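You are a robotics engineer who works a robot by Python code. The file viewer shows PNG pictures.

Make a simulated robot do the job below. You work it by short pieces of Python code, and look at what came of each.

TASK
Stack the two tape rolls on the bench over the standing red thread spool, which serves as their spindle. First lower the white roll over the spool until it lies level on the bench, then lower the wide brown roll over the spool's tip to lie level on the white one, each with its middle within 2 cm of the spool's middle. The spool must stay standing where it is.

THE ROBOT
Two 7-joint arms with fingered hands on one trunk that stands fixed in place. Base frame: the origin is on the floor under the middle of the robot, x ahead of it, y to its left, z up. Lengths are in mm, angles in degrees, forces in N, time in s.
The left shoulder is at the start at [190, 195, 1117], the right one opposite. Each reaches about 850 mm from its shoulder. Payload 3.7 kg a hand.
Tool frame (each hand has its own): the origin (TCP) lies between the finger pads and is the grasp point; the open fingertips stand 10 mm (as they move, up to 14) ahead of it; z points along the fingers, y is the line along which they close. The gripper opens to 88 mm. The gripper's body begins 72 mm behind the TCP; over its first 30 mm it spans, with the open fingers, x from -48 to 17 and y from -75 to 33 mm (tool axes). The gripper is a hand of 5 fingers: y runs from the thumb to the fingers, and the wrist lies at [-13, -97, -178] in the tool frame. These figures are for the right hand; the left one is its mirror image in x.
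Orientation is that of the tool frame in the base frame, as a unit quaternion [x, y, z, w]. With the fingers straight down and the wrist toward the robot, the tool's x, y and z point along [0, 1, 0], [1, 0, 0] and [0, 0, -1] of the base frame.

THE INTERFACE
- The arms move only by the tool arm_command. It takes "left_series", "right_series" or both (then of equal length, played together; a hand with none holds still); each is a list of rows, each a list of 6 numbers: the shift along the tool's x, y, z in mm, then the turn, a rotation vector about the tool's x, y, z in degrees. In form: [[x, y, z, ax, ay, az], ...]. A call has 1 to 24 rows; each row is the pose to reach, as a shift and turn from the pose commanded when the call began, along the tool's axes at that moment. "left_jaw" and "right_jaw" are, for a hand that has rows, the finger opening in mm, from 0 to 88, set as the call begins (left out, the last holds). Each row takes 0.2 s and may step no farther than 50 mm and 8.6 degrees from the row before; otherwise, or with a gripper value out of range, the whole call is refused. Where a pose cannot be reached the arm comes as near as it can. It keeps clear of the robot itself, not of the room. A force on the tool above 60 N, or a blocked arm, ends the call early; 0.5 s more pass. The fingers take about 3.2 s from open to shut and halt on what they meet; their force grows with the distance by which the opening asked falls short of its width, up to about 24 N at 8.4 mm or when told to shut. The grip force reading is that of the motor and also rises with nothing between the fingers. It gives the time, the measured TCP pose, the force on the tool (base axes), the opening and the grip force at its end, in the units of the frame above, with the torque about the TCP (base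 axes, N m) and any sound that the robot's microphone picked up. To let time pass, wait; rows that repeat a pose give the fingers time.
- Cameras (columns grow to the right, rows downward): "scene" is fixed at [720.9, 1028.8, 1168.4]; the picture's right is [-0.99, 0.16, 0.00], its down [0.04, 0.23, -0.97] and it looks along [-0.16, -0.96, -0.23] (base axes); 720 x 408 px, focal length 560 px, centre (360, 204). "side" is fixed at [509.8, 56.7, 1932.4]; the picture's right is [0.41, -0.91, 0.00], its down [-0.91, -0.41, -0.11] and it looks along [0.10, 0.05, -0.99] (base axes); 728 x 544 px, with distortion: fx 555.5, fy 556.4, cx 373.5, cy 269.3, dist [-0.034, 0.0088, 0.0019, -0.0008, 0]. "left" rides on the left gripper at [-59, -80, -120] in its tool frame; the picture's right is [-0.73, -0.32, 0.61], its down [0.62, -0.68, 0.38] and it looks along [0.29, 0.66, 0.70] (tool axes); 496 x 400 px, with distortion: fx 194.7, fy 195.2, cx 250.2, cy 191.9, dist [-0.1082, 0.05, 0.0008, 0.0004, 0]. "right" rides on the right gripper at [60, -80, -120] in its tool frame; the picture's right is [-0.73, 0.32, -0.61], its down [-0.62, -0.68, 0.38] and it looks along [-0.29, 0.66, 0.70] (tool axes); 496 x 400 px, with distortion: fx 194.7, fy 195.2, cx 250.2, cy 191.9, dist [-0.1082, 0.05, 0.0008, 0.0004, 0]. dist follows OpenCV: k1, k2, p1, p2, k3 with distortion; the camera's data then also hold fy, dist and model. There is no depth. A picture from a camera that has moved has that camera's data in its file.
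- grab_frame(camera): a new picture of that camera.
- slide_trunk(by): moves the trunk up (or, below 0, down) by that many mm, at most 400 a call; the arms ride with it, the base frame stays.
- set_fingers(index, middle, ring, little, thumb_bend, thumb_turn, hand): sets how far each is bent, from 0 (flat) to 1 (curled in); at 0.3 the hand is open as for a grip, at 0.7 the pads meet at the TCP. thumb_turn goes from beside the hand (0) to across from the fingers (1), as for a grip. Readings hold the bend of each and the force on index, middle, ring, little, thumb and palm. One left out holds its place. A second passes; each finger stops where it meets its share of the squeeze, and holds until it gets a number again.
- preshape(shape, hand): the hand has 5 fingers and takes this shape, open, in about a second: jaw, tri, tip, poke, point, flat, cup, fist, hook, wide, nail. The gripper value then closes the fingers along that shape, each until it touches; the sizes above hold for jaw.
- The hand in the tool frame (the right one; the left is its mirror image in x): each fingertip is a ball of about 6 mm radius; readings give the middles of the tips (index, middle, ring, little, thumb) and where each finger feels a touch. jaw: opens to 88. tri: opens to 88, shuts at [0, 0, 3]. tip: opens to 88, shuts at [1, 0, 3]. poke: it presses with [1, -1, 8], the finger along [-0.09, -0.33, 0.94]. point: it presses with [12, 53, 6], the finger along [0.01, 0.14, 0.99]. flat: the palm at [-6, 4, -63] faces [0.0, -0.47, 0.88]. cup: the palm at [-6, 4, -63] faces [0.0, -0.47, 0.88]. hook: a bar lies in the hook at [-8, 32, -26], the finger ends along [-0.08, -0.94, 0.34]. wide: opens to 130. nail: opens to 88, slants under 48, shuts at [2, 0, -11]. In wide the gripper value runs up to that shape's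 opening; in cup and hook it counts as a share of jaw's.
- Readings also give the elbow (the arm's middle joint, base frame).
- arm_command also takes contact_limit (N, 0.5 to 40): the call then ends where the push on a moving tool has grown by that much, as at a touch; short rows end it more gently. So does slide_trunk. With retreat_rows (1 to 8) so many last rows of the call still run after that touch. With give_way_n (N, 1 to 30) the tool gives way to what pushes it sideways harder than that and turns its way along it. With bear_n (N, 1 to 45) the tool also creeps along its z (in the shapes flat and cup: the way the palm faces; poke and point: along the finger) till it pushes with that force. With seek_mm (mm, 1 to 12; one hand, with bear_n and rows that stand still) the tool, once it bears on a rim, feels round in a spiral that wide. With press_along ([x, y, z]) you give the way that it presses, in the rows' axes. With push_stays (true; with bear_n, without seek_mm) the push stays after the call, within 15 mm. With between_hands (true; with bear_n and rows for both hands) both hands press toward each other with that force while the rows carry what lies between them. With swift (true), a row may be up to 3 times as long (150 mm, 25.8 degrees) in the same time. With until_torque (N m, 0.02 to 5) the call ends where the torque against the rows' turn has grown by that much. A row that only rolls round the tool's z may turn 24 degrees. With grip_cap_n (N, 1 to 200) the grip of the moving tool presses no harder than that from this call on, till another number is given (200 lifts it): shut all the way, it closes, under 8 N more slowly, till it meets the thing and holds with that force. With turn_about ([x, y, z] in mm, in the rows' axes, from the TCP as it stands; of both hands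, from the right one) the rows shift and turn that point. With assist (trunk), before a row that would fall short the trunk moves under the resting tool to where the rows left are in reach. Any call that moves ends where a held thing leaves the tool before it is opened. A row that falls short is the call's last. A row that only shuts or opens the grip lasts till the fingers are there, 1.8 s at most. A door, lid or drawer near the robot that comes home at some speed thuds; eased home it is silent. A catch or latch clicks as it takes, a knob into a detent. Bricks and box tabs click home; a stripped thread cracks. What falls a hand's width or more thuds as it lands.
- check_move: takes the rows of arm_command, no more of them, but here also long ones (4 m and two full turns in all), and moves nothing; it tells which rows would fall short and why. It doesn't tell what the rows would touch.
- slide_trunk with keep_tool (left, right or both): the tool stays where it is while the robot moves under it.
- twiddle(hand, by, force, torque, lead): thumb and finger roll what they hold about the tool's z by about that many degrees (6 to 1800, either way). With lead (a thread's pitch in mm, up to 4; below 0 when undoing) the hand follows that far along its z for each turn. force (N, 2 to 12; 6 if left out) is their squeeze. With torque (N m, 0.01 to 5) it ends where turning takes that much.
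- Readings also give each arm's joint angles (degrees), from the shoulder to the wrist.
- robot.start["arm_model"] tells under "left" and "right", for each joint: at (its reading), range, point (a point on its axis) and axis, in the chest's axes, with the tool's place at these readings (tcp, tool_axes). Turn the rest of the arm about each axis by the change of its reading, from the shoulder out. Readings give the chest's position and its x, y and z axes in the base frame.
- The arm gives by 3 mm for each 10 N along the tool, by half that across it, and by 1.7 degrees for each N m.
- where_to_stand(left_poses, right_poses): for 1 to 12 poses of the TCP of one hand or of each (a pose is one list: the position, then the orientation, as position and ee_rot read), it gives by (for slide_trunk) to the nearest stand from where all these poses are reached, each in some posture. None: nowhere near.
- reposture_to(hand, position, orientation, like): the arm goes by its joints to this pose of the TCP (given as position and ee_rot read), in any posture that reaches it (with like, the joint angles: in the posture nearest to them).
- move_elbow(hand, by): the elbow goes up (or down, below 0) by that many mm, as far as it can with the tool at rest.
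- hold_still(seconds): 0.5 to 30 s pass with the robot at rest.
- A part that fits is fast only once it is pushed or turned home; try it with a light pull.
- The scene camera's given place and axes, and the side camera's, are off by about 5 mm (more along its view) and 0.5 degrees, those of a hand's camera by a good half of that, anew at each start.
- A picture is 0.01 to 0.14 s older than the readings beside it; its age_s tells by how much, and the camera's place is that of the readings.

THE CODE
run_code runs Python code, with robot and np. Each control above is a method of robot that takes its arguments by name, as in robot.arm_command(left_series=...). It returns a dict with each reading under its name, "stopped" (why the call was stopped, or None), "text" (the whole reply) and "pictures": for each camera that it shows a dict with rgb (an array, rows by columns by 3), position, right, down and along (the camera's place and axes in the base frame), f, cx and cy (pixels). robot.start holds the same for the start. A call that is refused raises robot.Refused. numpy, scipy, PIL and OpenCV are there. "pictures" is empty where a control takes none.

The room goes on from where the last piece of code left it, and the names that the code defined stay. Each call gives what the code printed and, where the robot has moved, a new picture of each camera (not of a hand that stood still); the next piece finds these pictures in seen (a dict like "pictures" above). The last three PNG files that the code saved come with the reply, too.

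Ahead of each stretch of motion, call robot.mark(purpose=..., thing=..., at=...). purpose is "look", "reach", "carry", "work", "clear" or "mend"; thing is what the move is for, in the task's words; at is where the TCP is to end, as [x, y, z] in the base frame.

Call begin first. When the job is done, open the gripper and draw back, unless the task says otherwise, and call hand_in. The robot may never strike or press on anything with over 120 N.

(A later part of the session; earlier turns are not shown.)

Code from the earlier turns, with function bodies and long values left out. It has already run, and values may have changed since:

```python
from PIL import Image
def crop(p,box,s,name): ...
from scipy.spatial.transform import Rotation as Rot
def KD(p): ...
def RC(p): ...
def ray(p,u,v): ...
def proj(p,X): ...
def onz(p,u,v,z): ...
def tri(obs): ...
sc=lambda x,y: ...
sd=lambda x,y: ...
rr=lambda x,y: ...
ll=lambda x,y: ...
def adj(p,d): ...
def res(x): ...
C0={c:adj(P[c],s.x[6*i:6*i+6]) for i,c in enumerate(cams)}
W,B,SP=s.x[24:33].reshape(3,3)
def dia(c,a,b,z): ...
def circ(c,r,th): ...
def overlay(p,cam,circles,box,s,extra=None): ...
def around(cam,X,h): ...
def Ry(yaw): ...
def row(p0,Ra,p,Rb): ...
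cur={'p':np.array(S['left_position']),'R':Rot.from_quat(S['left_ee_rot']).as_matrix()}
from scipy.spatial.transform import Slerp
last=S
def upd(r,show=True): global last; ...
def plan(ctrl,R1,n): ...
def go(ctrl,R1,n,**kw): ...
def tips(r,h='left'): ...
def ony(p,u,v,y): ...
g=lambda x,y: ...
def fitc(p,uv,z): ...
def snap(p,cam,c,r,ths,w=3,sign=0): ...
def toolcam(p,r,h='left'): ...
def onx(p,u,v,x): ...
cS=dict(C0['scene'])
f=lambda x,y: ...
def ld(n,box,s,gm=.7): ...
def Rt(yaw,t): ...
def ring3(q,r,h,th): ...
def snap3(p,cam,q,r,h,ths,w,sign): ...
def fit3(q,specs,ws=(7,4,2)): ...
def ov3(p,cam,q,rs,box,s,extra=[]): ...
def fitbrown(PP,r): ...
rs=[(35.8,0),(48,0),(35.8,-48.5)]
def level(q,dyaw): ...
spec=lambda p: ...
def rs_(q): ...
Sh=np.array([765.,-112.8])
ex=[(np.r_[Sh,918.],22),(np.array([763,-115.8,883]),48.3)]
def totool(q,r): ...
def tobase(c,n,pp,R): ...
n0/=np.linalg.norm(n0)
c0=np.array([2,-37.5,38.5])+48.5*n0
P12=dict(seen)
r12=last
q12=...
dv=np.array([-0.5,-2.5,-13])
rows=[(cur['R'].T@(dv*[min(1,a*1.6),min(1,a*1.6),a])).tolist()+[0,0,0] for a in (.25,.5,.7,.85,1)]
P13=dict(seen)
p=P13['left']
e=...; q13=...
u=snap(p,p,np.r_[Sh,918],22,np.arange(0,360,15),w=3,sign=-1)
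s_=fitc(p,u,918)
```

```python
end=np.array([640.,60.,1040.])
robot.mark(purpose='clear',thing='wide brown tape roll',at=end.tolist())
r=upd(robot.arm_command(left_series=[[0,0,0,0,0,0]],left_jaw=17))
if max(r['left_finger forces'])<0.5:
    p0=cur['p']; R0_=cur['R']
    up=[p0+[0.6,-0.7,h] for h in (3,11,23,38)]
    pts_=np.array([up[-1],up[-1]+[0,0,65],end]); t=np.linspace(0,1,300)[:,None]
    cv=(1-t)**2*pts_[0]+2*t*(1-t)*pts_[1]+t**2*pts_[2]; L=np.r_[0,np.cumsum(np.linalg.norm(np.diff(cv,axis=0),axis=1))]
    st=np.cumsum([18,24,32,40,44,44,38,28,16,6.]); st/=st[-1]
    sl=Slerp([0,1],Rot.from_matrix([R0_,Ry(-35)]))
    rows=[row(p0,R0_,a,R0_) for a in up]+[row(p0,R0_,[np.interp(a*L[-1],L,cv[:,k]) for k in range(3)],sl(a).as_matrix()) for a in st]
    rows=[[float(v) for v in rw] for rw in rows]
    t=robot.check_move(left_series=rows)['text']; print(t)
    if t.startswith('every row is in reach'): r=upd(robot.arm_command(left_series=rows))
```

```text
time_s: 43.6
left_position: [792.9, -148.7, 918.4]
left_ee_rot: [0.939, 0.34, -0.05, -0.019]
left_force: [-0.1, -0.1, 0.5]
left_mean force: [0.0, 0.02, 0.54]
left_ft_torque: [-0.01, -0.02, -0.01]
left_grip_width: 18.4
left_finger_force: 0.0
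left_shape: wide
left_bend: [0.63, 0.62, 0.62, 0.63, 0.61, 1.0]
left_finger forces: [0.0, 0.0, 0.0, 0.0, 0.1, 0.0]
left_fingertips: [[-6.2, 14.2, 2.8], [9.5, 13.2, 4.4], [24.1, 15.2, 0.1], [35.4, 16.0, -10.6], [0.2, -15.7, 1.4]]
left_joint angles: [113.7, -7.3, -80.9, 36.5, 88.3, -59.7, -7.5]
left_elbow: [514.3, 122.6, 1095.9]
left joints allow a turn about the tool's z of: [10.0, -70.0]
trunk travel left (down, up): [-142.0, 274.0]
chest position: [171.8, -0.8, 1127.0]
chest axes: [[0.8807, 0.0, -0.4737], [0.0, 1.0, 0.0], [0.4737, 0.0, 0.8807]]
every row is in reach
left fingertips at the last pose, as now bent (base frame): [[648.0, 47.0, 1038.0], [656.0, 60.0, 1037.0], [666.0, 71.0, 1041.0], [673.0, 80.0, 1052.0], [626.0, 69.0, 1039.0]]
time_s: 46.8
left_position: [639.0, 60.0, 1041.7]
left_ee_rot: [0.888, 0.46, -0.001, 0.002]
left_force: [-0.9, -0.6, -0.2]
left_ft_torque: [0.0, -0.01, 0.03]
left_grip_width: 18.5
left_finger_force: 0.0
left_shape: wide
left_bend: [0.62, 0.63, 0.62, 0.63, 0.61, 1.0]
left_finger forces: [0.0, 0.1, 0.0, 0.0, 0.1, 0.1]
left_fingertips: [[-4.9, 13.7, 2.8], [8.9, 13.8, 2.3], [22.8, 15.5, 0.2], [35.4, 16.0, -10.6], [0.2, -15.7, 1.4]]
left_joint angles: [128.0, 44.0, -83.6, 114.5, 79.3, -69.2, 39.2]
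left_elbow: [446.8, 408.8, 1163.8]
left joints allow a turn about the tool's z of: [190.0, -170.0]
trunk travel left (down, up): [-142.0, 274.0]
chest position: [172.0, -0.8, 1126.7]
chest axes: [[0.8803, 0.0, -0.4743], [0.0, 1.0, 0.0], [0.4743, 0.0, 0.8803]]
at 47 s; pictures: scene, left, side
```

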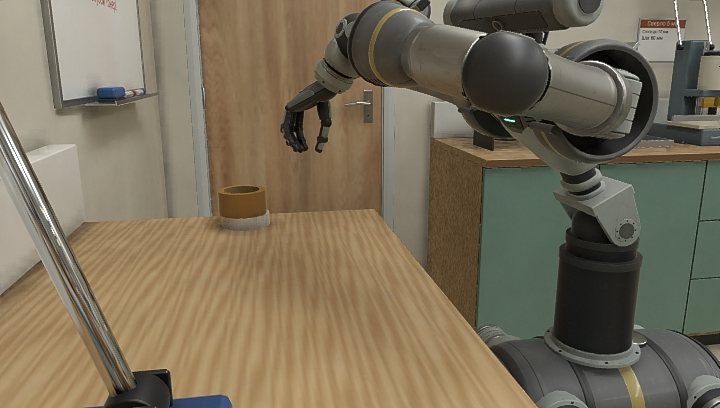

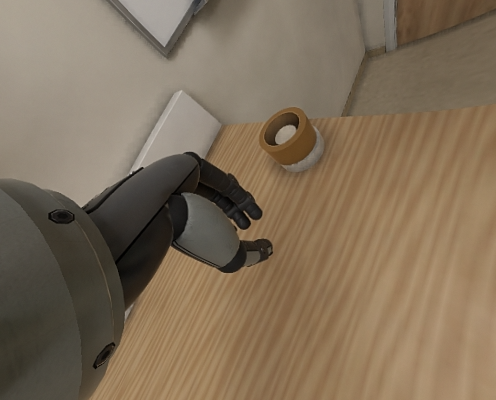

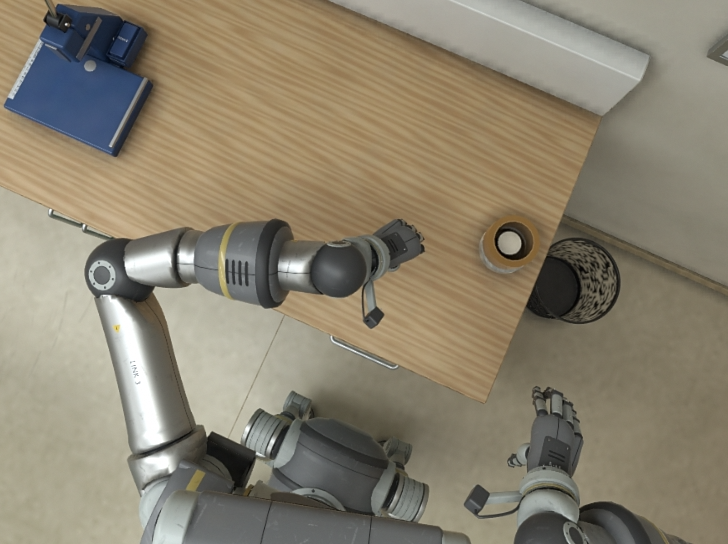

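```python
PF=dict(seen); p=PF['side']; c=C0['side']
u=snap(p,c,SP,21.7,np.arange(0,360,10),w=2,sign=-1); sF=fitc(c,u,SP[2]); print('spool',sF)
zb=W[2]+48.5
u=snap(p,c,[770,-118,zb],35.8,np.arange(0,360,10),w=2,sign=1); bF=fitc(c,u,zb); print('brown',bF,np.linalg.norm(bF[0][:2]-sF[0][:2]))
cc=[(np.r_[sF[0][:2],SP[2]],22),(np.r_[bF[0][:2],zb],48),(np.array([763.3,-118,W[2]]),48.3),(np.array([763.3,-118,855.3]),48.3)]
Image.fromarray(np.hstack([overlay(PF[k],C0[k],cc,around(C0[k],SP-[0,0,20],40),8) for k in('side','scene')])).save('a.png')
end=np.array([520.,190.,1090.])
robot.mark(purpose='clear',thing='stacked tape rolls',at=end.tolist())
r=go([end],Ry(-15),11,left_jaw=88)
```

```text
spool (array([ 765.81, -114.95,   22.16]), np.float64(0.844523463156186))
brown (array([ 769.57, -118.44,   35.53]), np.float64(1.0178094321632898)) 5.126679445550475
time_s: 49.2
left_position: [520.0, 189.6, 1090.3]
left_ee_rot: [0.792, 0.61, 0.002, 0.001]
left_force: [-1.1, 0.1, -0.2]
left_ft_torque: [0.01, 0.01, 0.03]
left_grip_width: 86.7
left_finger_force: 0.0
left_shape: wide
left_bend: [0.31, 0.3, 0.3, 0.32, 0.32, 0.97]
left_finger forces: [0.0, 0.1, 0.0, 0.1, 0.0, 0.0]
left_fingertips: [[-5.1, 50.1, 0.8], [8.6, 50.1, 2.9], [23.0, 49.8, 0.8], [35.6, 46.0, -15.0], [0.1, -51.3, 0.6]]
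left_joint angles: [137.2, 70.2, -76.0, 138.4, 87.8, -84.8, 55.4]
left_elbow: [318.8, 496.7, 1172.1]
left joints allow a turn about the tool's z of: [220.0, -120.0]
trunk travel left (down, up): [-142.0, 274.0]
chest position: [171.8, -0.3, 1127.6]
chest axes: [[0.882, -0.0001, -0.4712], [0.0, 1.0, -0.0002], [0.4712, 0.0001, 0.882]]
at 49 s; pictures: scene, left, side, a.png
```

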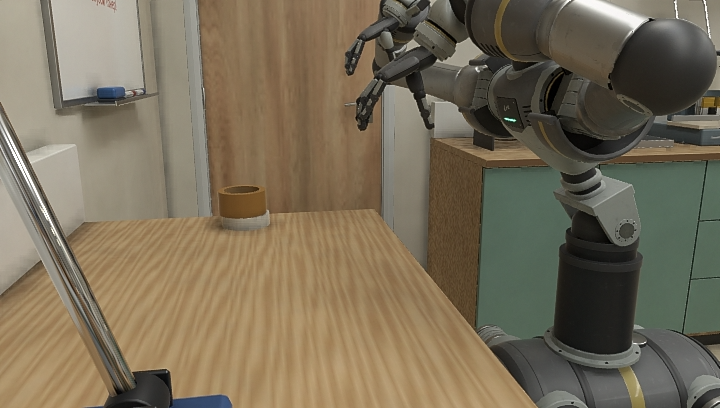

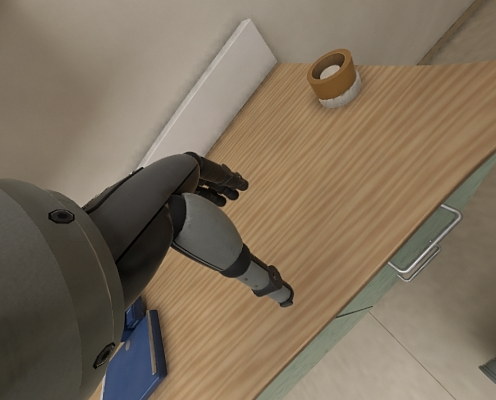

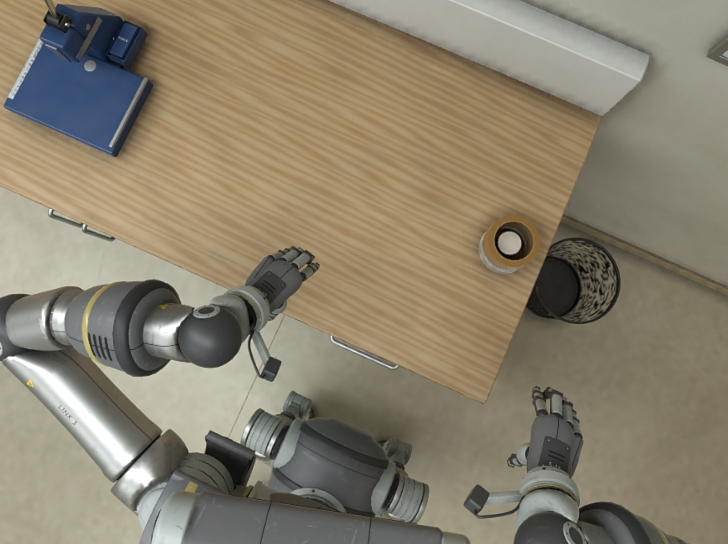

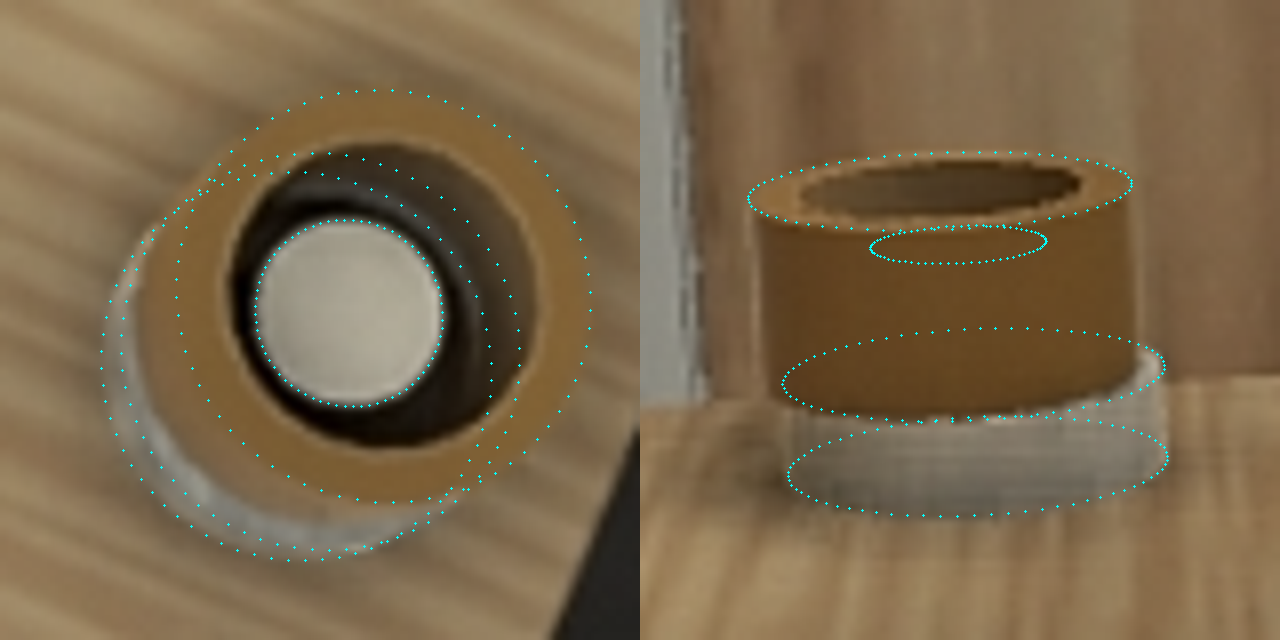

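Request:
hand_in()

```text
Handed in.
```

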